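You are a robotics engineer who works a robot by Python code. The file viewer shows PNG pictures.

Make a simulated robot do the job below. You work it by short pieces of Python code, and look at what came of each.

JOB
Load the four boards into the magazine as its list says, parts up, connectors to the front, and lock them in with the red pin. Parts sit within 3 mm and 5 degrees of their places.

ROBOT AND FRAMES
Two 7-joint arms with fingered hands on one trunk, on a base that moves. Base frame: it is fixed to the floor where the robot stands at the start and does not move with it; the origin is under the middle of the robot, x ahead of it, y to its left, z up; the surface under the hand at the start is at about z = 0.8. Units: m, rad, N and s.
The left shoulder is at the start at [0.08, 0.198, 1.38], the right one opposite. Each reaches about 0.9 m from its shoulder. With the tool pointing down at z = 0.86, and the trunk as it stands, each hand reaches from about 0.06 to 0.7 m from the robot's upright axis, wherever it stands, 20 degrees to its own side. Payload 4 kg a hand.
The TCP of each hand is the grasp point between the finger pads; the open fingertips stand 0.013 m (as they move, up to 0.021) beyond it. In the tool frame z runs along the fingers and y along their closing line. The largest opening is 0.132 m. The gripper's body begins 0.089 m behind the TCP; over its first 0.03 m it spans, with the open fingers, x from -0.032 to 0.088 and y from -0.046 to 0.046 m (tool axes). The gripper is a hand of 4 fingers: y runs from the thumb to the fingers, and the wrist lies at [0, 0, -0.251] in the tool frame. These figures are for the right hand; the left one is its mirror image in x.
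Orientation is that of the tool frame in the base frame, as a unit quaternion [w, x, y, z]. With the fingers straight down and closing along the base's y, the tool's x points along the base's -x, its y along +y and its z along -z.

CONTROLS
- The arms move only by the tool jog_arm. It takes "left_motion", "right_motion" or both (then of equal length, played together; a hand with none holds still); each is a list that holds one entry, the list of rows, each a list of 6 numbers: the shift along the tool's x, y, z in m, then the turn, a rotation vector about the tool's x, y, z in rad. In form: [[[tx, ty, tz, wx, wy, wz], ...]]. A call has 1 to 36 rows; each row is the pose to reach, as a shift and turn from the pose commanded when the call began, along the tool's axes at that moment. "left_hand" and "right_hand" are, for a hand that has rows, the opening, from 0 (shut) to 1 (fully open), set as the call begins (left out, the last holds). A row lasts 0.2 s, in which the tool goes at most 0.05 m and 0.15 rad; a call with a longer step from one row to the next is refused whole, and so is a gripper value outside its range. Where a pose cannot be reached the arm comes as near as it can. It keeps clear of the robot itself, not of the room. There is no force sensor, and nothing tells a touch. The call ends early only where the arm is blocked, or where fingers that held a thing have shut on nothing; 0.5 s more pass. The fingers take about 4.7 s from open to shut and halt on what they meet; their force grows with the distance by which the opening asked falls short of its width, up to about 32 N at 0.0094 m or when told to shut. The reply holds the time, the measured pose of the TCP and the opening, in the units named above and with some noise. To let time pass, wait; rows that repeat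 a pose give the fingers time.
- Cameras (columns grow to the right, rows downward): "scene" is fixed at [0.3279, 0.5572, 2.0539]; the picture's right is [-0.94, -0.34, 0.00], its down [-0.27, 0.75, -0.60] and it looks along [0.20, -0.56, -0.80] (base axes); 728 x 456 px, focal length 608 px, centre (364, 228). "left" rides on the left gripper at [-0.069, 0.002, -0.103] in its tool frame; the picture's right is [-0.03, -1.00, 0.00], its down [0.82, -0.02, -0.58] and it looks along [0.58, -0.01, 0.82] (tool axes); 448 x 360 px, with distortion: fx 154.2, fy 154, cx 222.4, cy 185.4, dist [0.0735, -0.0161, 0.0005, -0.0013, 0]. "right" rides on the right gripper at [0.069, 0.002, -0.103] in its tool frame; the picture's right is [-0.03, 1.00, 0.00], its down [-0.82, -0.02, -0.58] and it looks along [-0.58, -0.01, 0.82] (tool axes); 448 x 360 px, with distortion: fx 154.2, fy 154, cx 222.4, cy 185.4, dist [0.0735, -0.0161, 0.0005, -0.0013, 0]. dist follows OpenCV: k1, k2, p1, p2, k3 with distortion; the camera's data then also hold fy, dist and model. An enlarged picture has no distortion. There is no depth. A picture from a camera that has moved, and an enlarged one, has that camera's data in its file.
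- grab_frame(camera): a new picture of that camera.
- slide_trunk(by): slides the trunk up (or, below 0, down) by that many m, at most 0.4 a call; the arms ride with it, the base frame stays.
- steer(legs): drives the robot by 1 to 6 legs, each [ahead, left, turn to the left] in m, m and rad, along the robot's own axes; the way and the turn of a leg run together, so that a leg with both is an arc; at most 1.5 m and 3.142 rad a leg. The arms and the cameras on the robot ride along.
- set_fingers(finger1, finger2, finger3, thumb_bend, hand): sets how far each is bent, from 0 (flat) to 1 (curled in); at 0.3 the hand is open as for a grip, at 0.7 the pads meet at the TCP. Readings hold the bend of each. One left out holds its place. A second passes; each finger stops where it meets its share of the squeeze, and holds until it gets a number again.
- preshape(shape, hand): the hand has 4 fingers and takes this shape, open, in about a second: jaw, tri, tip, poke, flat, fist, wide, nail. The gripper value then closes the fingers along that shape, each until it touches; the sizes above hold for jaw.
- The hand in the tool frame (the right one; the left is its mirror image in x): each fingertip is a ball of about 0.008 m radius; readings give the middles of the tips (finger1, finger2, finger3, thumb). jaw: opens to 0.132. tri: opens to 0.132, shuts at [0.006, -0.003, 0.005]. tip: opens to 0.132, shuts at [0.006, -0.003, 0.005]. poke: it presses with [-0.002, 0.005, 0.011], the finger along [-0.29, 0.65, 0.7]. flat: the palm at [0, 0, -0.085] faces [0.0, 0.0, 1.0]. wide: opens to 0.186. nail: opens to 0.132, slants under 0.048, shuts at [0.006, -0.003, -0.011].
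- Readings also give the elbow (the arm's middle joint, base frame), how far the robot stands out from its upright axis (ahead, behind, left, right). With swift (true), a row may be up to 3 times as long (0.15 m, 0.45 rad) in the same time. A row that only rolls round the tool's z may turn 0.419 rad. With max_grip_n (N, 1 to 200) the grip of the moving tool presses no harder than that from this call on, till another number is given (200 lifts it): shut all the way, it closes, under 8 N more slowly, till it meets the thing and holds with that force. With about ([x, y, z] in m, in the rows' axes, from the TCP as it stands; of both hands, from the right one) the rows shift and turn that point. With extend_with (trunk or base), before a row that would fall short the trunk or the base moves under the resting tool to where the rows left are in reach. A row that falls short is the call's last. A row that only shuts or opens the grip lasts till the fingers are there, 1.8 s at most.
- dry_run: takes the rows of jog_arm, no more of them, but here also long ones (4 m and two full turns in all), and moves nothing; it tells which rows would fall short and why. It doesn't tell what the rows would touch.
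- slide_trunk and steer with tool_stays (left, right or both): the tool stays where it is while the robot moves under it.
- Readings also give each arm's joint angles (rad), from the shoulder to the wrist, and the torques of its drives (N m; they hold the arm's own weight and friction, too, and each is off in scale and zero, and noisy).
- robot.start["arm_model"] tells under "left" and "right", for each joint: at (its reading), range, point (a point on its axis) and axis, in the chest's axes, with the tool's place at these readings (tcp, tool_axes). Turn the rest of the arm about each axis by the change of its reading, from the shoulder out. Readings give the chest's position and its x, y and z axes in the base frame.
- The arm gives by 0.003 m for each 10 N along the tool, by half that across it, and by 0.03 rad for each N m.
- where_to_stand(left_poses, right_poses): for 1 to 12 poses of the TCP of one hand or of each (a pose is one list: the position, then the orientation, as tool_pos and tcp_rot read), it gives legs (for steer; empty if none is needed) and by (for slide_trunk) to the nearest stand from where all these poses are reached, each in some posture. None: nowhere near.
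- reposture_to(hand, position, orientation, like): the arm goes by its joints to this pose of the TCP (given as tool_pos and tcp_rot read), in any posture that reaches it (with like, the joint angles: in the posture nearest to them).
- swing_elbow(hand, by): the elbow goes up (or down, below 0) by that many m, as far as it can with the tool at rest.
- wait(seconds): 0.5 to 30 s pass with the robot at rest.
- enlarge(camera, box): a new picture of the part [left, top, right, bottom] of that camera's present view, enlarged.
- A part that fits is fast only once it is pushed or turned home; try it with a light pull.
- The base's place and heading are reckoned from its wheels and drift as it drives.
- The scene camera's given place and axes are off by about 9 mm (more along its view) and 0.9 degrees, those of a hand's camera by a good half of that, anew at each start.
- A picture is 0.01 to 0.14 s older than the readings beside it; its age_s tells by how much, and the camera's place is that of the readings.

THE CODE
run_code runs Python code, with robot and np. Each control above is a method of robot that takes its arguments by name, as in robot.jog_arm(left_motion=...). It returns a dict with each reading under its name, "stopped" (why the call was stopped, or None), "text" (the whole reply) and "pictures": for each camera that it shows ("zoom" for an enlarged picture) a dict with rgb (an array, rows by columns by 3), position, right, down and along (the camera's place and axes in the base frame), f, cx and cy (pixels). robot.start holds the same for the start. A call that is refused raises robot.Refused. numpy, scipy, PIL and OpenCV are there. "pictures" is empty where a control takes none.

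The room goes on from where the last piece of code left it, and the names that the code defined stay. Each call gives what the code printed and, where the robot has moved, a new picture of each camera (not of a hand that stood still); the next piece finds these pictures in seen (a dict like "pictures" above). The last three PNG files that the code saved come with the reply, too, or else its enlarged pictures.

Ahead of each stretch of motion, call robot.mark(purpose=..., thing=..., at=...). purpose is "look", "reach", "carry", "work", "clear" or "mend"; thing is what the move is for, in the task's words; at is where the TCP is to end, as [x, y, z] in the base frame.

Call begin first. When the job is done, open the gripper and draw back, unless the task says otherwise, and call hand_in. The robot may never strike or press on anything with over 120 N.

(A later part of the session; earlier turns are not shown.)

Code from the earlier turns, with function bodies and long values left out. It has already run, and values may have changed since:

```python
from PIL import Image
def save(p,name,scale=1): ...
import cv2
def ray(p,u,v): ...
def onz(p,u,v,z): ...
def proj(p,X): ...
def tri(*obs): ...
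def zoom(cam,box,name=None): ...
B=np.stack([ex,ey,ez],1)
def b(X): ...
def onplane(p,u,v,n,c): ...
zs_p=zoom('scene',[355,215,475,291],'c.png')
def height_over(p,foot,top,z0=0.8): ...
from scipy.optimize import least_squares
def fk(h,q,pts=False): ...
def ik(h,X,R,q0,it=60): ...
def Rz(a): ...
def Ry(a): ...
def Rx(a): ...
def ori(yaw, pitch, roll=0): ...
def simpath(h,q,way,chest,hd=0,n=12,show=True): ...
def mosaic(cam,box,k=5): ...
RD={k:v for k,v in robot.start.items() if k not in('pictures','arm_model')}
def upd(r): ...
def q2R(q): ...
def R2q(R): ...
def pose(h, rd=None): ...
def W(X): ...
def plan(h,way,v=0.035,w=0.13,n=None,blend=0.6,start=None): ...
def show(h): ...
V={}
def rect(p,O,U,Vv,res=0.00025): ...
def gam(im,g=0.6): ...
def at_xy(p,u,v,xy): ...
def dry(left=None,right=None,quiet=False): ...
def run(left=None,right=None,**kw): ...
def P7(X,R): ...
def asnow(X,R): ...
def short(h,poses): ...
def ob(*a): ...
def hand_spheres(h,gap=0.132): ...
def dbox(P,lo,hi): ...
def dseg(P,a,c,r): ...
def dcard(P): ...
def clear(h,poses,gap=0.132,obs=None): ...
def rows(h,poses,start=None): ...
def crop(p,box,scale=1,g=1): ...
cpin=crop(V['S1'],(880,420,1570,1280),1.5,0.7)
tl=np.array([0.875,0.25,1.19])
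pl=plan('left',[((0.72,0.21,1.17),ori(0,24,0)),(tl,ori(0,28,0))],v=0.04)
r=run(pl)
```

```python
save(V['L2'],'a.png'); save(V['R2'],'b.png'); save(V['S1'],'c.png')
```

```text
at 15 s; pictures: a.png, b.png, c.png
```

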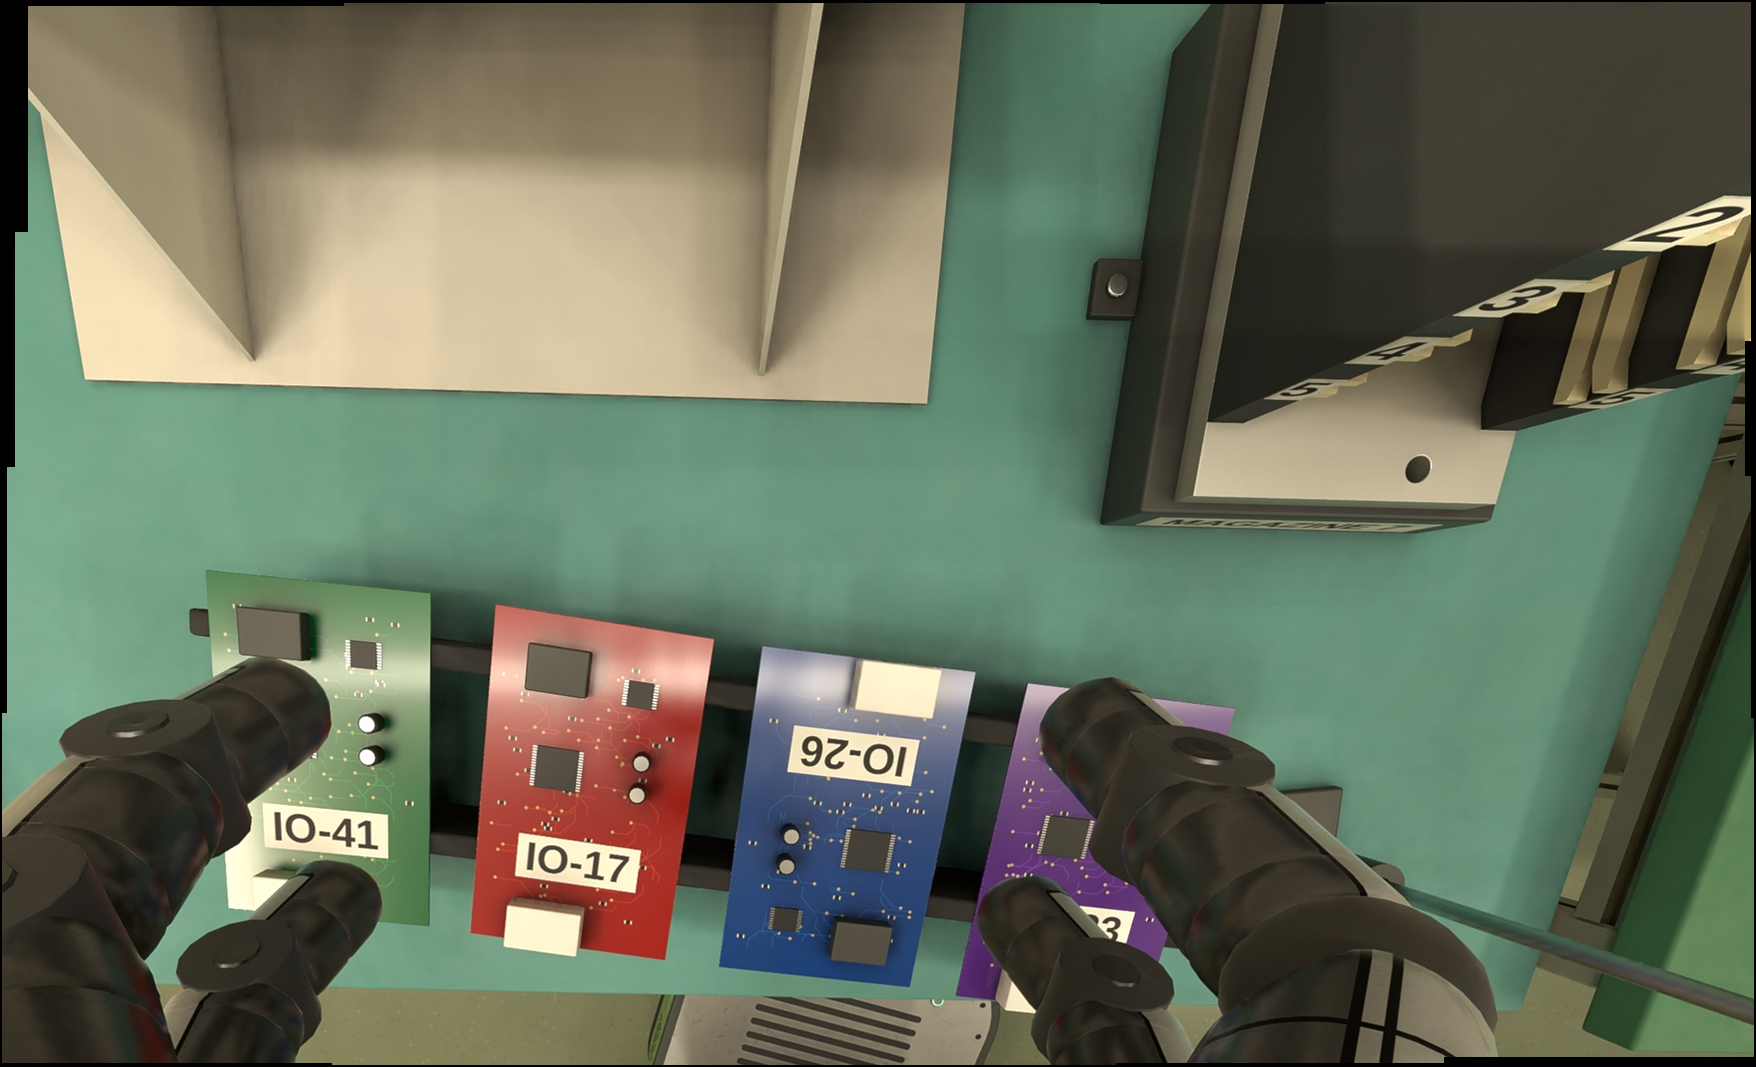

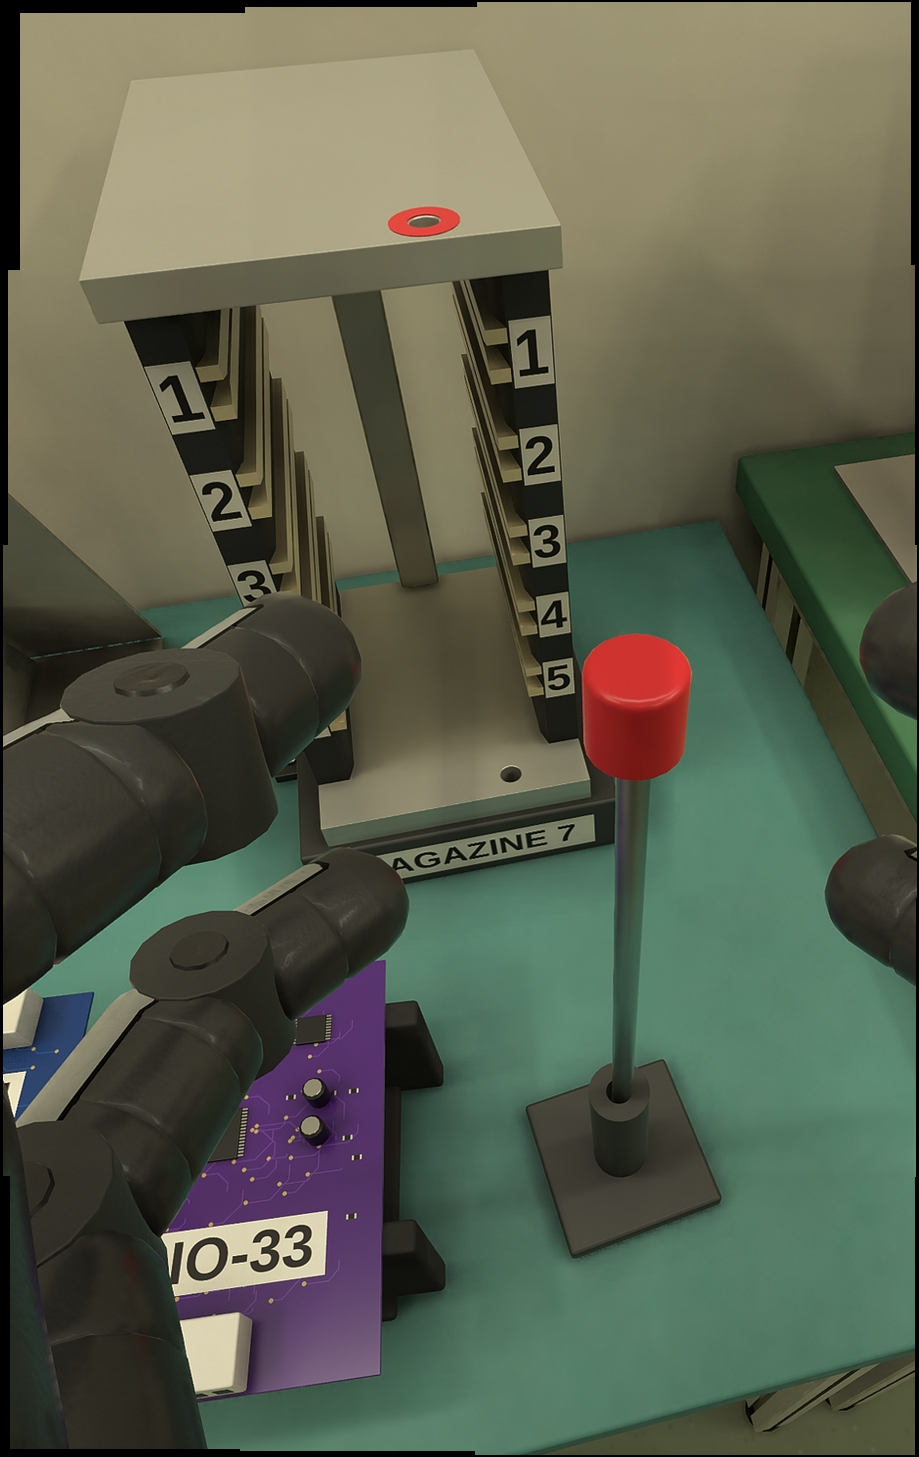

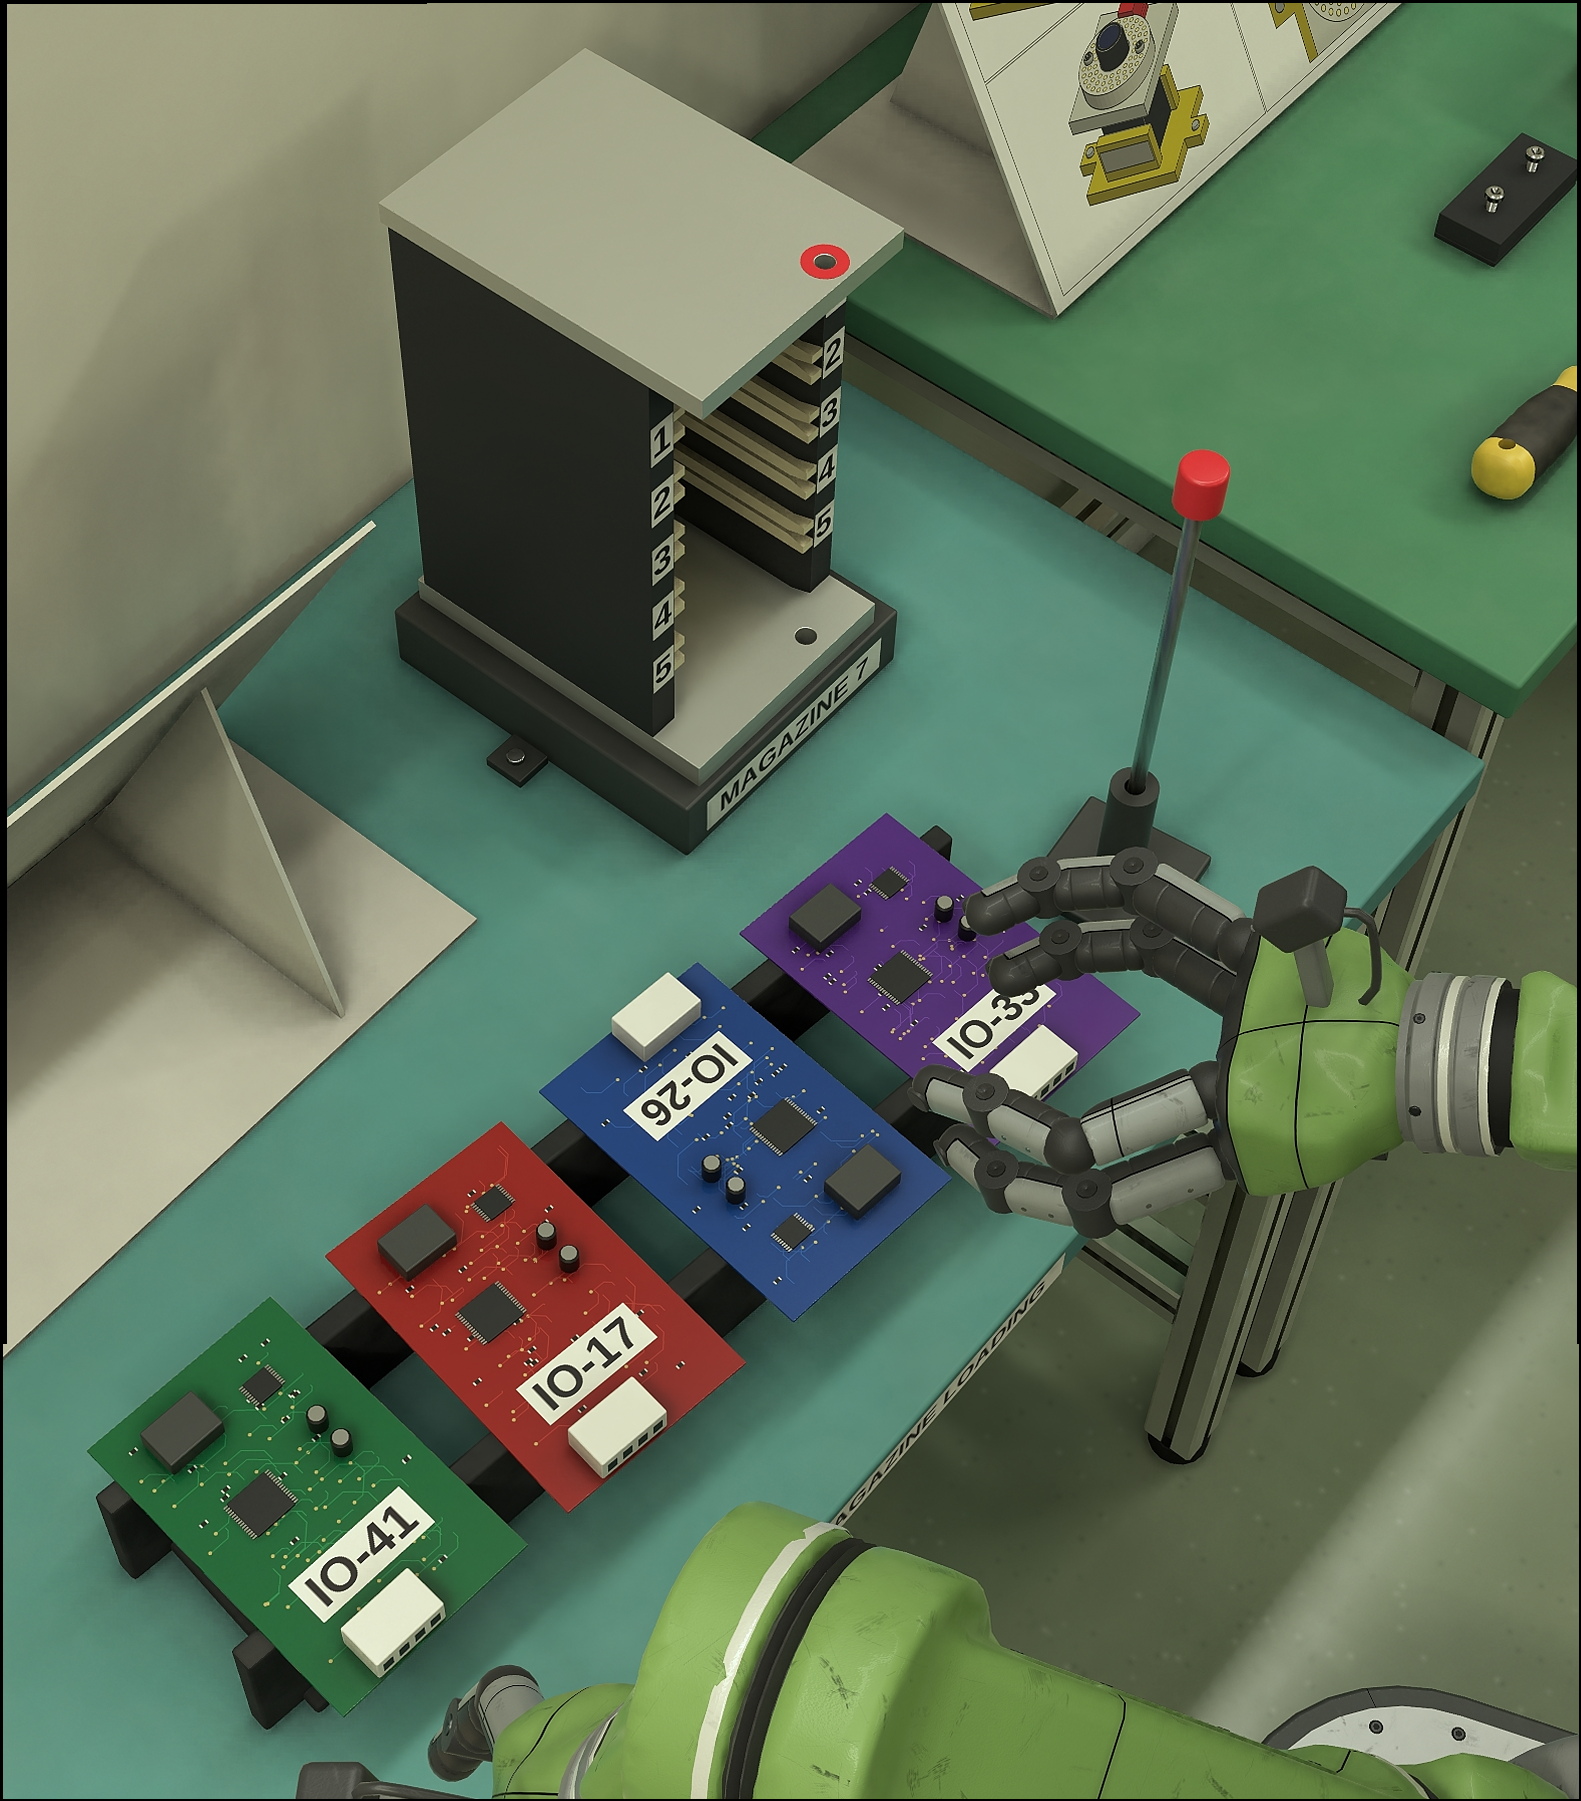

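```python
OB={
'S1':dict(G_FL=(87,1450),G_FR=(270,1297),G_NR=(527,1546),G_NL=(344,1718),R_FL=(325,1256),R_FR=(502,1121),R_NR=(746,1363),R_NL=(568,1512),B_FL=(539,1091),B_FR=(698,962),B_NR=(951,1178),B_NL=(794,1321),P_FL=(739,933),P_FR=(886,813),P_NR=(1140,1014),
   T_BL=(379,205),T_BR=(585,48),T_FR=(904,231),T_FL=(702,402),T_H=(825,261.5),F_FL=(699,770),F_FR=(875,603),F_BL=(419,580),F_H=(805.5,635.5),K_CR=(477,919),
   L1_OT=(650,432),L1_IB=(672,447),L2_OT=(651,495),L2_IB=(673,508),L5_OB=(653,692),L5_IT=(674,645),R5_IB=(813,548),R5_OT=(834,502),R3_IB=(820,435),R3_OT=(840,389)),
'R0':dict(P_NR=(641,130),P_NL=(923,262),P_FL=(655,577),P_FR=(431,507),B_FR=(703,595),B_FL=(891,655),B_NR=(979,298),R_FR=(926,666),F_FR=(131,567),F_FL=(436,629),F_H=(219,603),K_CR=(600,642),
   L5_IB=(380,725),L5_OB=(412,731),L5_OT=(407,784),L5_IT=(374,778),L4_IB=(367,818),L4_OB=(404,824),L4_OT=(398,888),L4_IT=(360,882),L3_IB=(353,930),L3_OB=(393,937),L3_OT=(386,1016),L3_IT=(343,1009),L2_IB=(333,1071),L2_OB=(379,1078)),
'L0':dict(B_NL=(220,122),B_NR=(528,383),P_NL=(583,448),P_NR=(802,631),R_NR=(116,27)),
'R1':dict(R_FL=(324,604),R_FR=(468,663),R_NR=(327,884),G_FR=(286,587),B_FL=(504,678),B_NL=(378,912),B_NR=(583,1014),P_NL=(638,1049),T_BL=(1159,53),T_FL=(1261,226),K_CR=(655,646),K_CL=(150,507),
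   L1_OT=(1149,304),L1_IT=(1199,311),L1_IB=(1149,372),L1_OB=(1103,363),L2_OT=(1073,400),L2_IT=(1118,408),L2_IB=(1077,459),L2_OB=(1036,451)),
'L1':dict(G_FL=(372,188),G_FR=(512,376),G_NR=(213,670),G_NL=(69,516),R_FL=(547,431),R_FR=(659,602),R_NL=(239,704),B_FL=(682,638),P_NL=(520,1040),P_NR=(617,1146)),
'L3':dict(G_FL=(405,758),G_FR=(569,771),G_NR=(549,1003),G_NL=(393,991),R_FL=(616,778),R_FR=(776,799),R_NL=(582,1008),B_FL=(811,804),B_FR=(971,819)),
'L2':dict(G_FL=(206,570),G_FR=(430,593),G_NR=(429,925),G_NL=(229,908),R_FL=(496,604),R_FR=(714,638),R_NR=(665,960),R_NL=(471,933),B_FL=(762,646),B_FR=(975,672),B_NR=(909,987),B_NL=(719,966),P_FL=(1028,683),P_FR=(1235,708),P_NL=(956,996),F_FL=(1194,496),F_FR=(1495,504),F_H=(1418.5,468.5),K_CL=(85,379),K_CR=(927,403)),
'R2':dict(T_BL=(132,80),T_BR=(474,49),T_FR=(560,226),T_FL=(80,281),T_H=(424,221.5),F_FL=(325,829),F_FR=(589,779),F_H=(511,773.5),P_FR=(385,960),P_NR=(381,1374),B_FR=(94,992),
   L1_OT=(145,367),L1_IT=(191,362),L1_IB=(214,427),L1_OB=(171,433),L2_OT=(189,477),L2_IT=(231,471),L2_IB=(250,526),L2_OB=(211,532),R1_IT=(508,321),R1_OT=(551,317),R1_OB=(555,380),R1_IB=(514,385),R2_IT=(519,429),R2_OT=(558,424),R2_OB=(561,478),R2_IB=(524,483),R3_IT=(528,519),R3_OB=(566,559),R5_IT=(542,661),R5_OB=(574,692)),
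}
PAR=dict(bz=0.866,bL=0.16,bW=0.1,Gx=0.57,Gy=0.342,Ga=-0.07,Rx=0.556,Ry=0.216,Ra=-0.126,Bx=0.542,By=0.09,Ba=-0.09,Px=0.53,Py=-0.035,Pa=-0.093,
 mx=0.73,my=-0.133,ma=0,hw=0.071,xf=-0.03,xb=0.162,zb=0.852,zt=1.11,hx=-0.0165,hy=-0.03,z1=1.06,pit=0.04,lh=0.012,li=0.055,lo=0.0705,
 kx=0.75,kyl=0.474,kyr=0.052,kz=0.802,ka=0,ox=0,oy=0,oa=0)
PRI={}
for c,(st,sr) in dict(scene=(0.012,0.02),left=(0.005,0.01),right=(0.005,0.01)).items():
    for i in range(6): PAR[f'{c}{i}']=0;PRI[f'{c}{i}']=(0,st if i<3 else sr)
PRI.update(ox=(0,0.01),oy=(0,0.01),oa=(0,0.02),ka=(0,0.01))
def addview(v):
    if V[v]['cam']!='scene':
        for i in range(6): PAR.setdefault(f'{v}_{i}',0);PRI[f'{v}_{i}']=(0,0.0004 if i<3 else 0.0012)
for v in OB: addview(v)
PRE={'R0','L0','R1','L1'}
def rv(v): return cv2.Rodrigues(np.array(v,float))[0]
def camof(p,P=None,v=None):
    P=P or PAR; c=p['cam']
    C=np.stack([p['right'],p['down'],p['along']],1); u,_,vt=np.linalg.svd(C); C=B.T@(u@vt); o=B.T@np.array(p['position'])
    d=np.array([P[f'{c}{i}'] for i in range(6)])
    if v and f'{v}_0' in P: d=d+np.array([P[f'{v}_{i}'] for i in range(6)])
    o=o+C@d[:3]; C=C@rv(d[3:])
    if v in PRE:
        Q=rv([0,0,P['oa']]); o=Q@o+[P['ox'],P['oy'],0]; C=Q@C
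    return o,C
def fix(p,v=None):
    if isinstance(p,str): v=p;p=V[v]
    o,C=camof(p,None,v); C=B@C; q=dict(p); q.update(position=B@o,right=C[:,0],down=C[:,1],along=C[:,2]); return q
def loc(x,y,a,l,z): return np.array([x+np.cos(a)*l[0]-np.sin(a)*l[1],y+np.sin(a)*l[0]+np.cos(a)*l[1],z])
def M(l,z,P=None):
    P=P or PAR; return loc(P['mx'],P['my'],P['ma'],l,z)
def pt(n,P):
    a,c=n.split('_')
    if a in('G','R','B','P'): return loc(P[a+'x'],P[a+'y'],P[a+'a'],((1 if c[0]=='F' else -1)*P['bL']/2,(1 if c[1]=='L' else -1)*P['bW']/2),P['bz'])
    if a in('T','F'):
        z=P['zt'] if a=='T' else P['zb']
        if c=='H': return M((P['hx'],P['hy']),z,P)
        return M((P['xf'] if c[0]=='F' else P['xb'],(1 if c[1]=='L' else -1)*P['hw']),z,P)
    if a=='K': return loc(P['kx'],0,P['ka'],(0,P['kyl'] if c[1]=='L' else P['kyr']),P['kz'])
    s=1 if a[0]=='L' else -1
    return M((0,s*(P['li'] if c[0]=='I' else P['lo'])),P['z1']-(int(a[1])-1)*P['pit']+(1 if c[1]=='T' else -1)*P['lh'],P)
def pj(p,o,C,X):
    c=(np.atleast_2d(X)-o)@C; return np.stack([c[:,0]/c[:,2]*p['f']+p['cx'],c[:,1]/c[:,2]*p['f']+p['cy']],1)
def solve(verbose=True):
    keys=list(PAR)
    def res(x,det=False):
        P=dict(zip(keys,x));out=[];D={};cache={}
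        for v,ob_ in OB.items():
            o,C=camof(V[v],P,v)
            for n in ob_:
                if n not in cache: cache[n]=pt(n,P)
            e=pj(V[v],o,C,np.array([cache[n] for n in ob_]))-np.array(list(ob_.values())); D[v]=e; out.append(e.ravel()/0.8)
        out.append([(P[k]-m)/s for k,(m,s) in PRI.items()])
        return D if det else np.concatenate(out)
    s=least_squares(res,[PAR[k] for k in keys],loss='soft_l1',f_scale=2,x_scale=0.001)
    PAR.update(zip(keys,map(float,s.x))); sd=dict(zip(keys,np.sqrt(np.diag(np.linalg.pinv(s.jac.T@s.jac)))))
    if verbose:
        for v,e in res(s.x,True).items(): print(v,'rms',round(float(np.sqrt((e**2).mean())),2),[(n,x.round(1)) for n,x in zip(OB[v],e) if np.abs(x).max()>2.5], np.array([PAR.get(f'{v}_{i}',0) for i in range(6)]))
        print(', '.join(f'{k}={PAR[k]:.4f}({sd[k]*1e3:.1f})' for k in keys if '_' not in k))
solve()
```

```text
S1 rms 0.91 [('R5_OT', array([ 0.2, -2.7])), ('R3_IB', array([-0.9,  3. ]))] [0 0 0 0 0 0]
R0 rms 0.84 [('L2_IB', array([0.8, 2.7]))] [-0.      0.     -0.0003  0.0005  0.0002  0.0006]
L0 rms 0.56 [] [ 0.0001  0.0001  0.      0.0004 -0.0015  0.0005]
R1 rms 1.11 [('L2_IB', array([-1.4, -3.3])), ('L2_OB', array([-0.2, -2.9]))] [-0.0001  0.0006  0.0007 -0.001  -0.0019 -0.002 ]
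L1 rms 0.5 [] [ 0.0001 -0.0003 -0.      0.0002  0.0007 -0.0007]
L3 rms 0.36 [] [-0.0001  0.     -0.0001 -0.0002 -0.0003  0.0009]
L2 rms 0.34 [] [-0.0001  0.0003  0.     -0.0006  0.0008 -0.0007]
R2 rms 0.93 [('F_FL', array([-3.3,  0.1]))] [ 0.0001 -0.0006 -0.0002  0.0003  0.0015  0.0011]
bz=0.8725(2.5), bL=0.1591(0.4), bW=0.0994(0.3), Gx=0.5607(2.1), Gy=0.3448(1.3), Ga=-0.0699(1.9), Rx=0.5477(2.0), Ry=0.2208(1.0), Ra=-0.1214(1.8), Bx=0.5346(1.9), By=0.0969(0.8), Ba=-0.0862(1.8), Px=0.5215(1.8), Py=-0.0270(0.6), Pa=-0.0866(1.8), mx=0.7192(2.3), my=-0.1244(0.6), ma=0.0045(1.7), hw=0.0694(0.2), xf=-0.0294(0.2), xb=0.1593(0.5), zb=0.8563(2.5), zt=1.1119(2.0), hx=-0.0156(0.3), hy=-0.0301(0.2), z1=1.0621(2.1), pit=0.0398(0.1), lh=0.0116(0.1), li=0.0541(0.2), lo=0.0693(0.2), kx=0.7382(2.4), kyl=0.4754(1.8), kyr=0.0570(0.8), kz=0.8050(2.7), ka=0.0044(1.8), ox=-0.0004(0.6), oy=0.0005(0.9), oa=0.0103(1.3), scene0=0.0044(2.6), scene1=0.0108(1.8), scene2=0.0086(2.2), scene3=0.0000(1.2), scene4=0.0028(1.2), scene5=-0.0038(1.3), left0=0.0023(0.9), left1=0.0019(2.5), left2=0.0013(1.1), left3=-0.0088(1.2), left4=-0.0072(1.0), left5=-0.0002(1.5), right0=-0.0008(0.4), right1=0.0003(0.5), right2=0.0089(2.3), right3=-0.0048(1.1), right4=0.0009(1.1), right5=0.0046(1.4)
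at 15 s; pictures: none, as the robot has not moved
```

```python
def toolpose(p):
    return pose(p['cam'],p['rd'])
for h in ('left','right'):
    ms=[];rs=[]
    for v,p in V.items():
        if p['cam']==h:
            X,R=toolpose(p); ms.append(R.T@(b(p['position'])-X)); rs.append(R.T@B.T@np.stack([p['right'],p['down'],p['along']],1))
    print(h,np.array(ms)); print(np.mean(rs,0))
V['LF']=mosaic('left',[20,130,400,260],5); V['RF']=mosaic('right',[110,130,345,235],6)
from PIL import ImageDraw
def overlay(p,pts=(),circ=(),lines=(),g=0.7,name='a.png'):
    im=Image.fromarray(gam(p['rgb'],g)); d=ImageDraw.Draw(im)
    for X in pts:
        u,v=proj(p,B@X)[0]; d.line([u-5,v,u+5,v],fill='yellow');d.line([u,v-5,u,v+5],fill='yellow')
    for X,r_ in circ:
        o=b(p['position']); a=X-o; L=np.linalg.norm(a); a/=L; e1=np.cross(a,[0.3,0.2,1]);e1/=np.linalg.norm(e1);e2=np.cross(a,e1); t=np.tan(np.arcsin(r_/L))
        for k in np.linspace(0,6.283,40):
            u,v=proj(p,B@(o+a+t*(e1*np.cos(k)+e2*np.sin(k))))[0]; d.ellipse([u-1,v-1,u+1,v+1],fill='magenta')
    for a,c in lines:
        for t in np.linspace(0,1,40):
            u,v=proj(p,B@(a*(1-t)+c*t))[0]; d.ellipse([u-1,v-1,u+1,v+1],fill='yellow')
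    im.save(name)
def tips(h,g):
    s=1 if h=='right' else -1; y=g/2+0.008
    return np.array([[s*0.018,y,0.005],[-s*0.018,y,0.005],[-s*0.018,-y,0.005],[s*0.018,-y,0.005]])
for v,g,nm in (('LF',0.1063,'a.png'),('RF',0.0587,'b.png')):
    X,R=toolpose(V[v]); overlay(fix(v),circ=[(X+R@t,0.008) for t in tips(V[v]['cam'],g)],name=nm)
print(RD['left_fingertips'],RD['right_fingertips'])
```

```text
left [[-0.0694  0.0009 -0.103 ]
 [-0.0697  0.0012 -0.1026]
 [-0.0712  0.0026 -0.1024]
 [-0.0686  0.0003 -0.1018]]
[[-0.0255  0.8166  0.5767]
 [-0.9997 -0.0212 -0.0143]
 [ 0.0006 -0.5769  0.8168]]
right [[ 0.0683  0.0022 -0.1026]
 [ 0.0711  0.0008 -0.1046]
 [ 0.0678  0.0001 -0.1037]]
[[-0.0252 -0.8164 -0.577 ]
 [ 0.9997 -0.0211 -0.0138]
 [-0.0009 -0.5772  0.8166]]
[[-0.0182, 0.0617, 0.0053], [0.0183, 0.0624, 0.0052], [0.0173, -0.062, 0.0056], [-0.0178, -0.0625, 0.0053]] [[0.0185, 0.0376, 0.0047], [-0.0174, 0.0375, 0.0053], [-0.0184, -0.0364, 0.0052], [0.0183, -0.0381, 0.006]]
at 15 s; pictures: a.png, b.png
```

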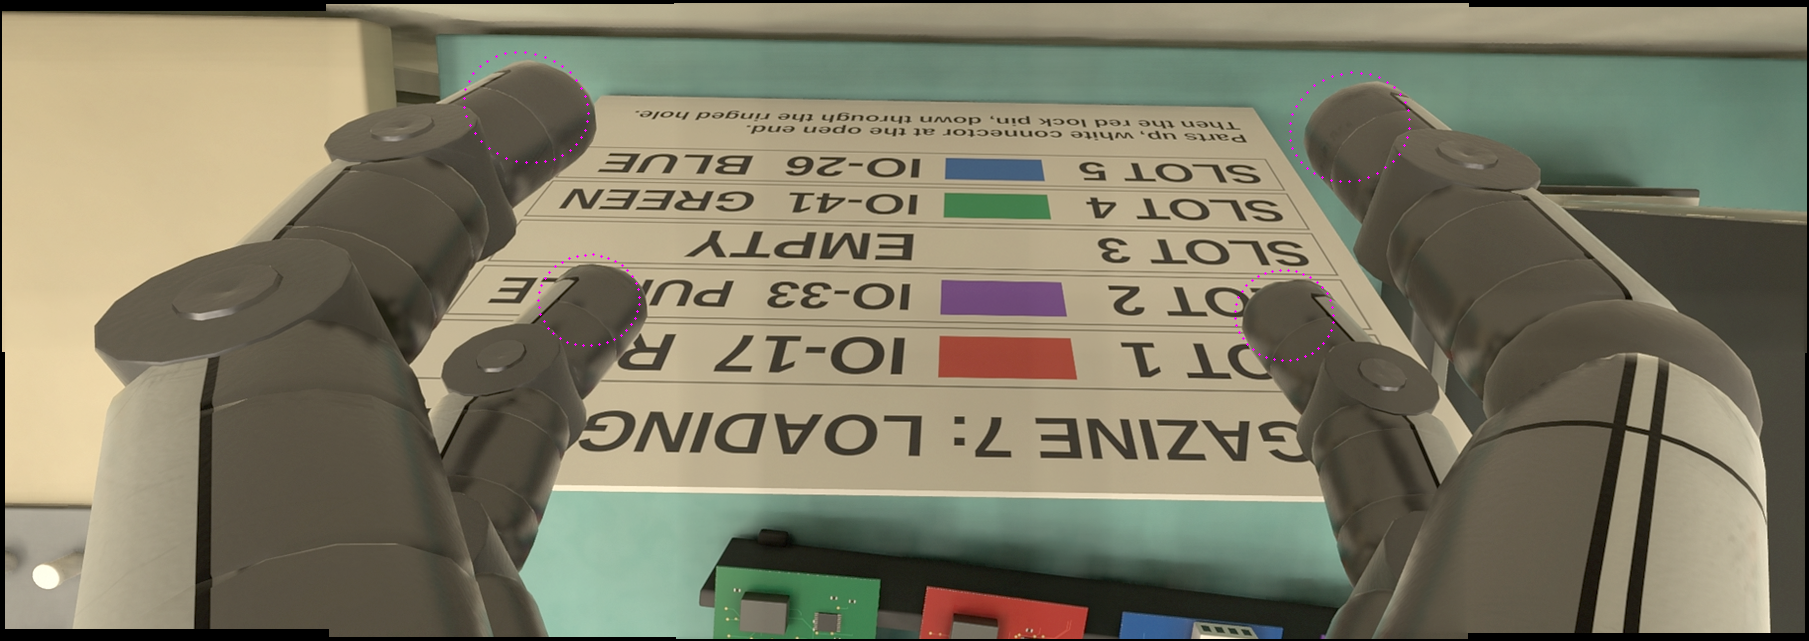

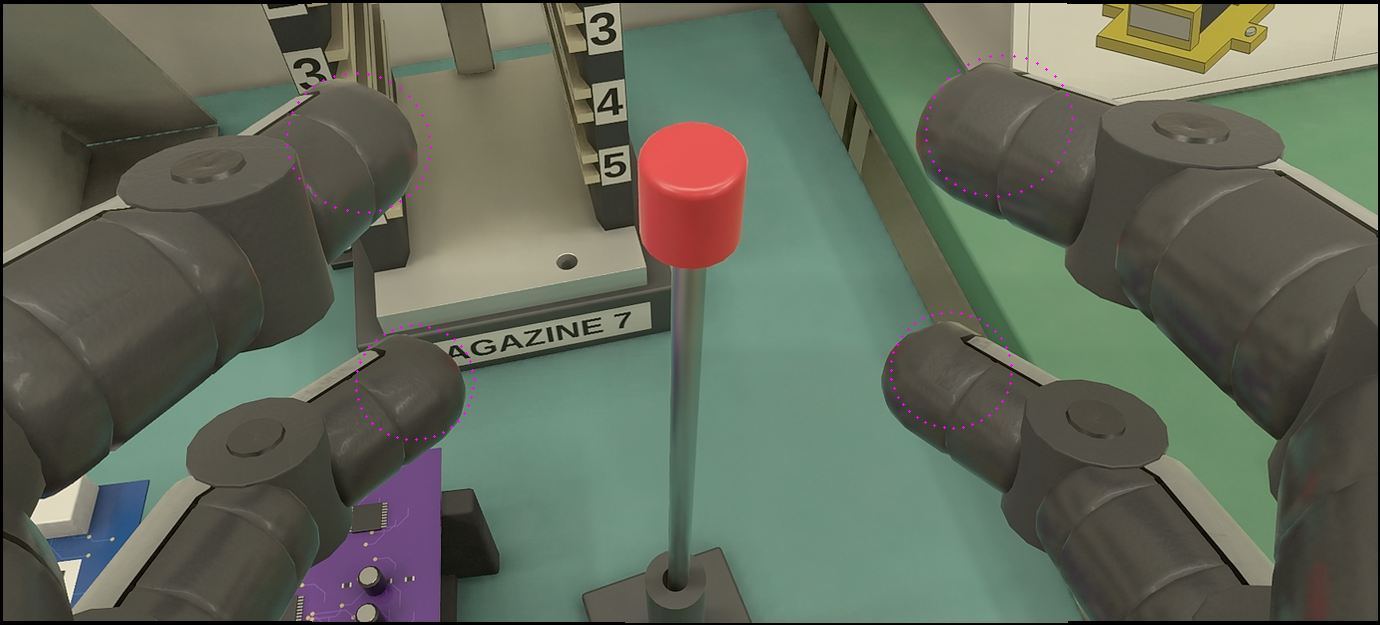

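```python
def orth(C): u,_,vt=np.linalg.svd(C); return u@vt
MNT={'left':(np.array([-0.069,0.002,-0.103]),orth(np.array([[-0.0254,0.8165,0.5769],[-0.9997,-0.0212,-0.0141],[0.0007,-0.577,0.8167]]))),
     'right':(np.array([0.069,0.002,-0.103]),orth(np.array([[-0.0254,-0.8165,-0.5769],[0.9997,-0.0212,-0.0141],[-0.0007,-0.577,0.8167]])))}
USE='tool'
def toolof(p,P=None,v=None):
    P=P or PAR; c=p['cam']; mt,mR=MNT[c]
    R=B.T@orth(np.stack([p['right'],p['down'],p['along']],1))@mR.T
    X=B.T@np.array(p['rd'][c+'_tool_pos']) if USE=='tool' else B.T@np.array(p['position'])-R@mt
    if v and f'{v}_0' in P:
        d=np.array([P[f'{v}_{i}'] for i in range(6)]); X=X+d[:3]; R=rv(d[3:])@R
    if v in PRE:
        Q=rv([0,0,P['oa']]); X=Q@X+[P['ox'],P['oy'],0]; R=Q@R
    return X,R
def camof(p,P=None,v=None):
    P=P or PAR; c=p['cam']; d=np.array([P[f'{c}{i}'] for i in range(6)])
    if c=='scene': C=B.T@orth(np.stack([p['right'],p['down'],p['along']],1)); o=B.T@np.array(p['position'])
    else:
        X,R=(np.zeros(3),np.eye(3)) if v in INTOOL else toolof(p,P,v); o=X+R@MNT[c][0]; C=R@MNT[c][1]
    return o+C@d[:3],C@rv(d[3:])
INTOOL={'LF','RF'}
_pt=pt
FIXED={}
def pt(n,P): return FIXED[n] if n in FIXED else _pt(n,P)
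tl_=tips('left',0.1075); tr_=tips('right',0.059)
for i in range(4): FIXED[f'tl{i}']=tl_[i]; FIXED[f'tr{i}']=tr_[i]
OB['LF']=dict(tl0=(533,114),tl1=(596,306),tl2=(1290,322),tl3=(1361,134))
OB['RF']=dict(tr0=(992,130),tr1=(945,375),tr2=(408,387),tr3=(347,148))
SIG={'LF':3,'RF':3}
PRI.update(bL=(0.16,0.0002),bW=(0.1,0.0002),pit=(0.04,0.00005),kz=(0.802,0.01))
def solve(verbose=True):
    keys=list(PAR)
    def res(x,det=False):
        P=dict(zip(keys,x));out=[];D={};cache={}
        for v,ob_ in OB.items():
            o,C=camof(V[v],P,v)
            for n in ob_:
                if n not in cache: cache[n]=pt(n,P)
            e=pj(V[v],o,C,np.array([cache[n] for n in ob_]))-np.array(list(ob_.values())); D[v]=e
            e=e.ravel()/SIG.get(v,0.8); out.append(np.sign(e)*np.sqrt(8*(np.sqrt(1+e**2/4)-1)))
        out.append([(P[k]-m)/s for k,(m,s) in PRI.items()])
        return D if det else np.concatenate(out)
    s=least_squares(res,[PAR[k] for k in keys],x_scale=0.001,max_nfev=25)
    PAR.update(zip(keys,map(float,s.x))); sd=dict(zip(keys,np.sqrt(np.diag(np.linalg.pinv(s.jac.T@s.jac)))))
    print('cost',s.cost)
    if verbose:
        for v,e in res(s.x,True).items(): print(v,'rms',round(float(np.sqrt((e**2).mean())),2),[(n,x.round(1).tolist()) for n,x in zip(OB[v],e) if np.abs(x).max()>3], np.array([PAR.get(f'{v}_{i}',0) for i in range(6)]))
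        print(', '.join(f'{k}={PAR[k]:.4f}({sd[k]*1e3:.1f})' for k in keys if '_' not in k))
for USE in ('cam','tool'): print(USE); solve()
```

```text
cam
cost 170.51649321893646
S1 rms 0.9 [('R3_IB', [-0.9, 3.1])] [0 0 0 0 0 0]
R0 rms 0.85 [] [-0.0005 -0.0003 -0.0001 -0.      0.0011 -0.0007]
L0 rms 0.51 [] [ 0.      0.0002 -0.      0.001  -0.0001 -0.0008]
R1 rms 1.14 [('L2_IB', [-1.5, -3.2])] [ 0.0002 -0.0002 -0.0008 -0.0004  0.0009  0.0025]
L1 rms 0.53 [] [ 0.0002  0.0003  0.0001 -0.0006 -0.0005  0.001 ]
L3 rms 0.41 [] [ 0.0002  0.0004  0.0001  0.0009 -0.     -0.0016]
L2 rms 0.37 [] [-0.0004  0.0005  0.     -0.0005  0.0007  0.0009]
R2 rms 0.94 [('F_FL', [-3.3, 0.3])] [ 0.0002 -0.0009  0.0008 -0.0005  0.0001 -0.0022]
LF rms 3.02 [('tl0', [5.5, 2.1]), ('tl2', [5.3, -1.2])] [0 0 0 0 0 0]
RF rms 2.09 [('tr2', [-4.2, 2.4])] [0 0 0 0 0 0]
bz=0.8707(0.4), bL=0.1596(0.1), bW=0.0997(0.1), Gx=0.5616(0.5), Gy=0.3459(0.4), Ga=-0.0696(1.5), Rx=0.5486(0.5), Ry=0.2215(0.4), Ra=-0.1212(1.5), Bx=0.5355(0.4), By=0.0974(0.4), Ba=-0.0858(1.4), Px=0.5224(0.4), Py=-0.0268(0.4), Pa=-0.0865(1.4), mx=0.7206(0.5), my=-0.1244(0.4), ma=0.0045(1.4), hw=0.0696(0.1), xf=-0.0295(0.2), xb=0.1598(0.3), zb=0.8543(0.5), zt=1.1107(0.4), hx=-0.0157(0.3), hy=-0.0301(0.2), z1=1.0608(0.4), pit=0.0399(0.0), lh=0.0116(0.0), li=0.0542(0.1), lo=0.0695(0.1), kx=0.7397(0.6), kyl=0.4773(0.9), kyr=0.0573(0.5), kz=0.8027(0.7), ka=0.0041(1.6), ox=-0.0008(0.4), oy=0.0007(0.8), oa=0.0107(1.1), scene0=0.0039(1.5), scene1=0.0107(1.6), scene2=0.0066(1.0), scene3=-0.0005(1.1), scene4=0.0024(1.1), scene5=-0.0040(1.0), left0=0.0027(0.3), left1=0.0008(0.3), left2=0.0018(0.4), left3=-0.0082(1.1), left4=-0.0082(0.9), left5=-0.0007(1.1), right0=-0.0016(0.2), right1=0.0009(0.2), right2=0.0101(0.4), right3=-0.0040(0.9), right4=0.0014(0.9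), right5=0.0046(1.1)
tool
cost 158.17421508641354
S1 rms 0.9 [('R3_IB', [-0.9, 3.0])] [0 0 0 0 0 0]
R0 rms 0.84 [] [ 0.0003 -0.0001 -0.0006  0.0003  0.0015 -0.0009]
L0 rms 0.53 [] [ 0.0001 -0.0003 -0.      0.0009 -0.0002 -0.0017]
R1 rms 1.15 [('L2_IB', [-1.3, -3.3])] [-0.0006  0.      0.0006 -0.0005 -0.0002  0.0023]
L1 rms 0.59 [] [ 0.0002  0.0003 -0.0001 -0.0004  0.0001  0.0005]
L3 rms 0.37 [] [-0.0002 -0.0001 -0.     -0.0005  0.0005 -0.0003]
L2 rms 0.38 [] [ 0.0002  0.0006  0.0003 -0.0002 -0.0002  0.001 ]
R2 rms 0.93 [('F_FL', [-3.5, 0.1])] [-0.0001 -0.0005 -0.0001  0.0001  0.0013 -0.0013]
LF rms 2.01 [('tl0', [3.3, 1.8])] [0 0 0 0 0 0]
RF rms 0.95 [] [0 0 0 0 0 0]
bz=0.8704(0.4), bL=0.1598(0.1), bW=0.0998(0.1), Gx=0.5603(0.5), Gy=0.3452(0.4), Ga=-0.0670(1.5), Rx=0.5476(0.5), Ry=0.2207(0.4), Ra=-0.1190(1.5), Bx=0.5347(0.4), By=0.0963(0.4), Ba=-0.0840(1.4), Px=0.5219(0.4), Py=-0.0279(0.4), Pa=-0.0846(1.4), mx=0.7206(0.5), my=-0.1253(0.4), ma=0.0065(1.4), hw=0.0696(0.1), xf=-0.0296(0.2), xb=0.1599(0.3), zb=0.8540(0.5), zt=1.1106(0.4), hx=-0.0158(0.3), hy=-0.0302(0.2), z1=1.0606(0.4), pit=0.0400(0.0), lh=0.0116(0.0), li=0.0543(0.1), lo=0.0696(0.1), kx=0.7394(0.6), kyl=0.4773(0.9), kyr=0.0566(0.5), kz=0.8023(0.7), ka=0.0060(1.6), ox=-0.0013(0.4), oy=-0.0009(0.8), oa=0.0121(1.1), scene0=0.0065(1.5), scene1=0.0111(1.6), scene2=0.0056(1.0), scene3=-0.0001(1.1), scene4=0.0011(1.1), scene5=-0.0058(1.0), left0=0.0030(0.3), left1=0.0009(0.3), left2=0.0017(0.4), left3=-0.0069(1.1), left4=-0.0073(0.9), left5=-0.0025(1.1), right0=-0.0018(0.2), right1=0.0012(0.2), right2=0.0096(0.4), right3=-0.0034(0.9), right4=0.0013(0.9), right5=0.0032(1.1)
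at 15 s; pictures: none, as the robot has not moved
```

```python
def rayb(p,u,v): o,d=ray(p,u,v); return b(o),b(d)
def hit(p,u,v,ax,c): o,d=rayb(p,u,v); return o+d*(c-o[ax])/d[ax]
def trib(*o): X,e=tri(*o); return b(X),e
lf=fix('LF'); rf=fix('RF')
for off in (0.009,0.0105):
    print(off,[hit(lf,*uv,0,x-off) for uv,x in [((401,124),-0.018),((504,356),0.018),((1467,152),-0.018),((1384,372),0.018),((227,291),-0.019)]])
    print(off,[hit(rf,*uv,0,x+off) for uv,x in [((208,166),0.018),((256,436),-0.018),((1191,126),0.018),((1095,418),-0.018)]])
s1=fix('S1'); r2=fix('R2'); r0=fix('R0'); r1=fix('R1'); l2=fix('L2')
print('knob mid',trib((s1,1201,485),(r2,636.5,706)),'top',trib((s1,1204,470),(r2,637,668)))
print('holder top',trib((s1,1134,787),(r2,619,1093),(r0,229,264)))
print('rod at holder',trib((s1,1138,786),(r2,622,1090),(r0,225,268)))
print('holder plate',trib((r2,527,1108),(r0,367,273),(fix('S2'),*proj(V['S2'],B@b(onz(zs_p,446,196,0.806)))[0])))
def rectM(p,O,U,Vv,res):
    Q=rv([0,0,PAR['ma']]); return rect(p,M(O[:2],O[2]),Q@np.array(U,float),Q@np.array(Vv,float),res)
ims=[rectM(p,(0,0.08,1.115),(0,-0.16,0),(0,0,-0.27),0.0002) for p in (r2,r1)]
save(gam(np.hstack(ims)),'a.png')
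im=rect(s1,(0.68,0.43,0.869),(0,-0.55,0),(-0.26,0,0),0.0004); im2=rect(l2,(0.68,0.43,0.869),(0,-0.55,0),(-0.26,0,0),0.0004)
save(gam(np.vstack([im,im2])),'b.png')
save(gam(rectM(r1,(0.17,-0.046,1.085),(-0.19,0,0),(0,0,-0.2),0.0002)),'c.png')
```

```text
0.009 [array([-0.027 ,  0.0649, -0.0178]), array([ 0.009 ,  0.0638, -0.0185]), array([-0.027 , -0.0622, -0.0182]), array([ 0.009 , -0.0649, -0.0176]), array([-0.028 ,  0.0585, -0.0519])]
0.009 [array([ 0.027 , -0.0419, -0.0185]), array([-0.009 , -0.0491, -0.0147]), array([ 0.027 ,  0.0482, -0.0155]), array([-0.009 ,  0.0484, -0.015 ])]
0.0105 [array([-0.0285,  0.0624, -0.0209]), array([ 0.0075,  0.0625, -0.0201]), array([-0.0285, -0.0599, -0.0213]), array([ 0.0075, -0.0637, -0.0193]), array([-0.0295,  0.0562, -0.0538])]
0.0105 [array([ 0.0285, -0.0401, -0.0218]), array([-0.0075, -0.048 , -0.0164]), array([ 0.0285,  0.0462, -0.0189]), array([-0.0075,  0.0474, -0.0167])]
knob mid (array([ 0.5132, -0.1758,  1.086 ]), [0.0, 0.0]) top (array([ 0.5132, -0.1757,  1.0961]), [0.0004, 0.0004])
holder top (array([ 0.5134, -0.1703,  0.877 ]), [0.0005, 0.0006, 0.0005])
rod at holder (array([ 0.5128, -0.171 ,  0.8795]), [0.0009, 0.0001, 0.0008])
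holder plate (array([ 0.5435, -0.1321,  0.8048]), [0.0004, 0.0002, 0.0003])
at 15 s; pictures: a.png, b.png, c.png
```

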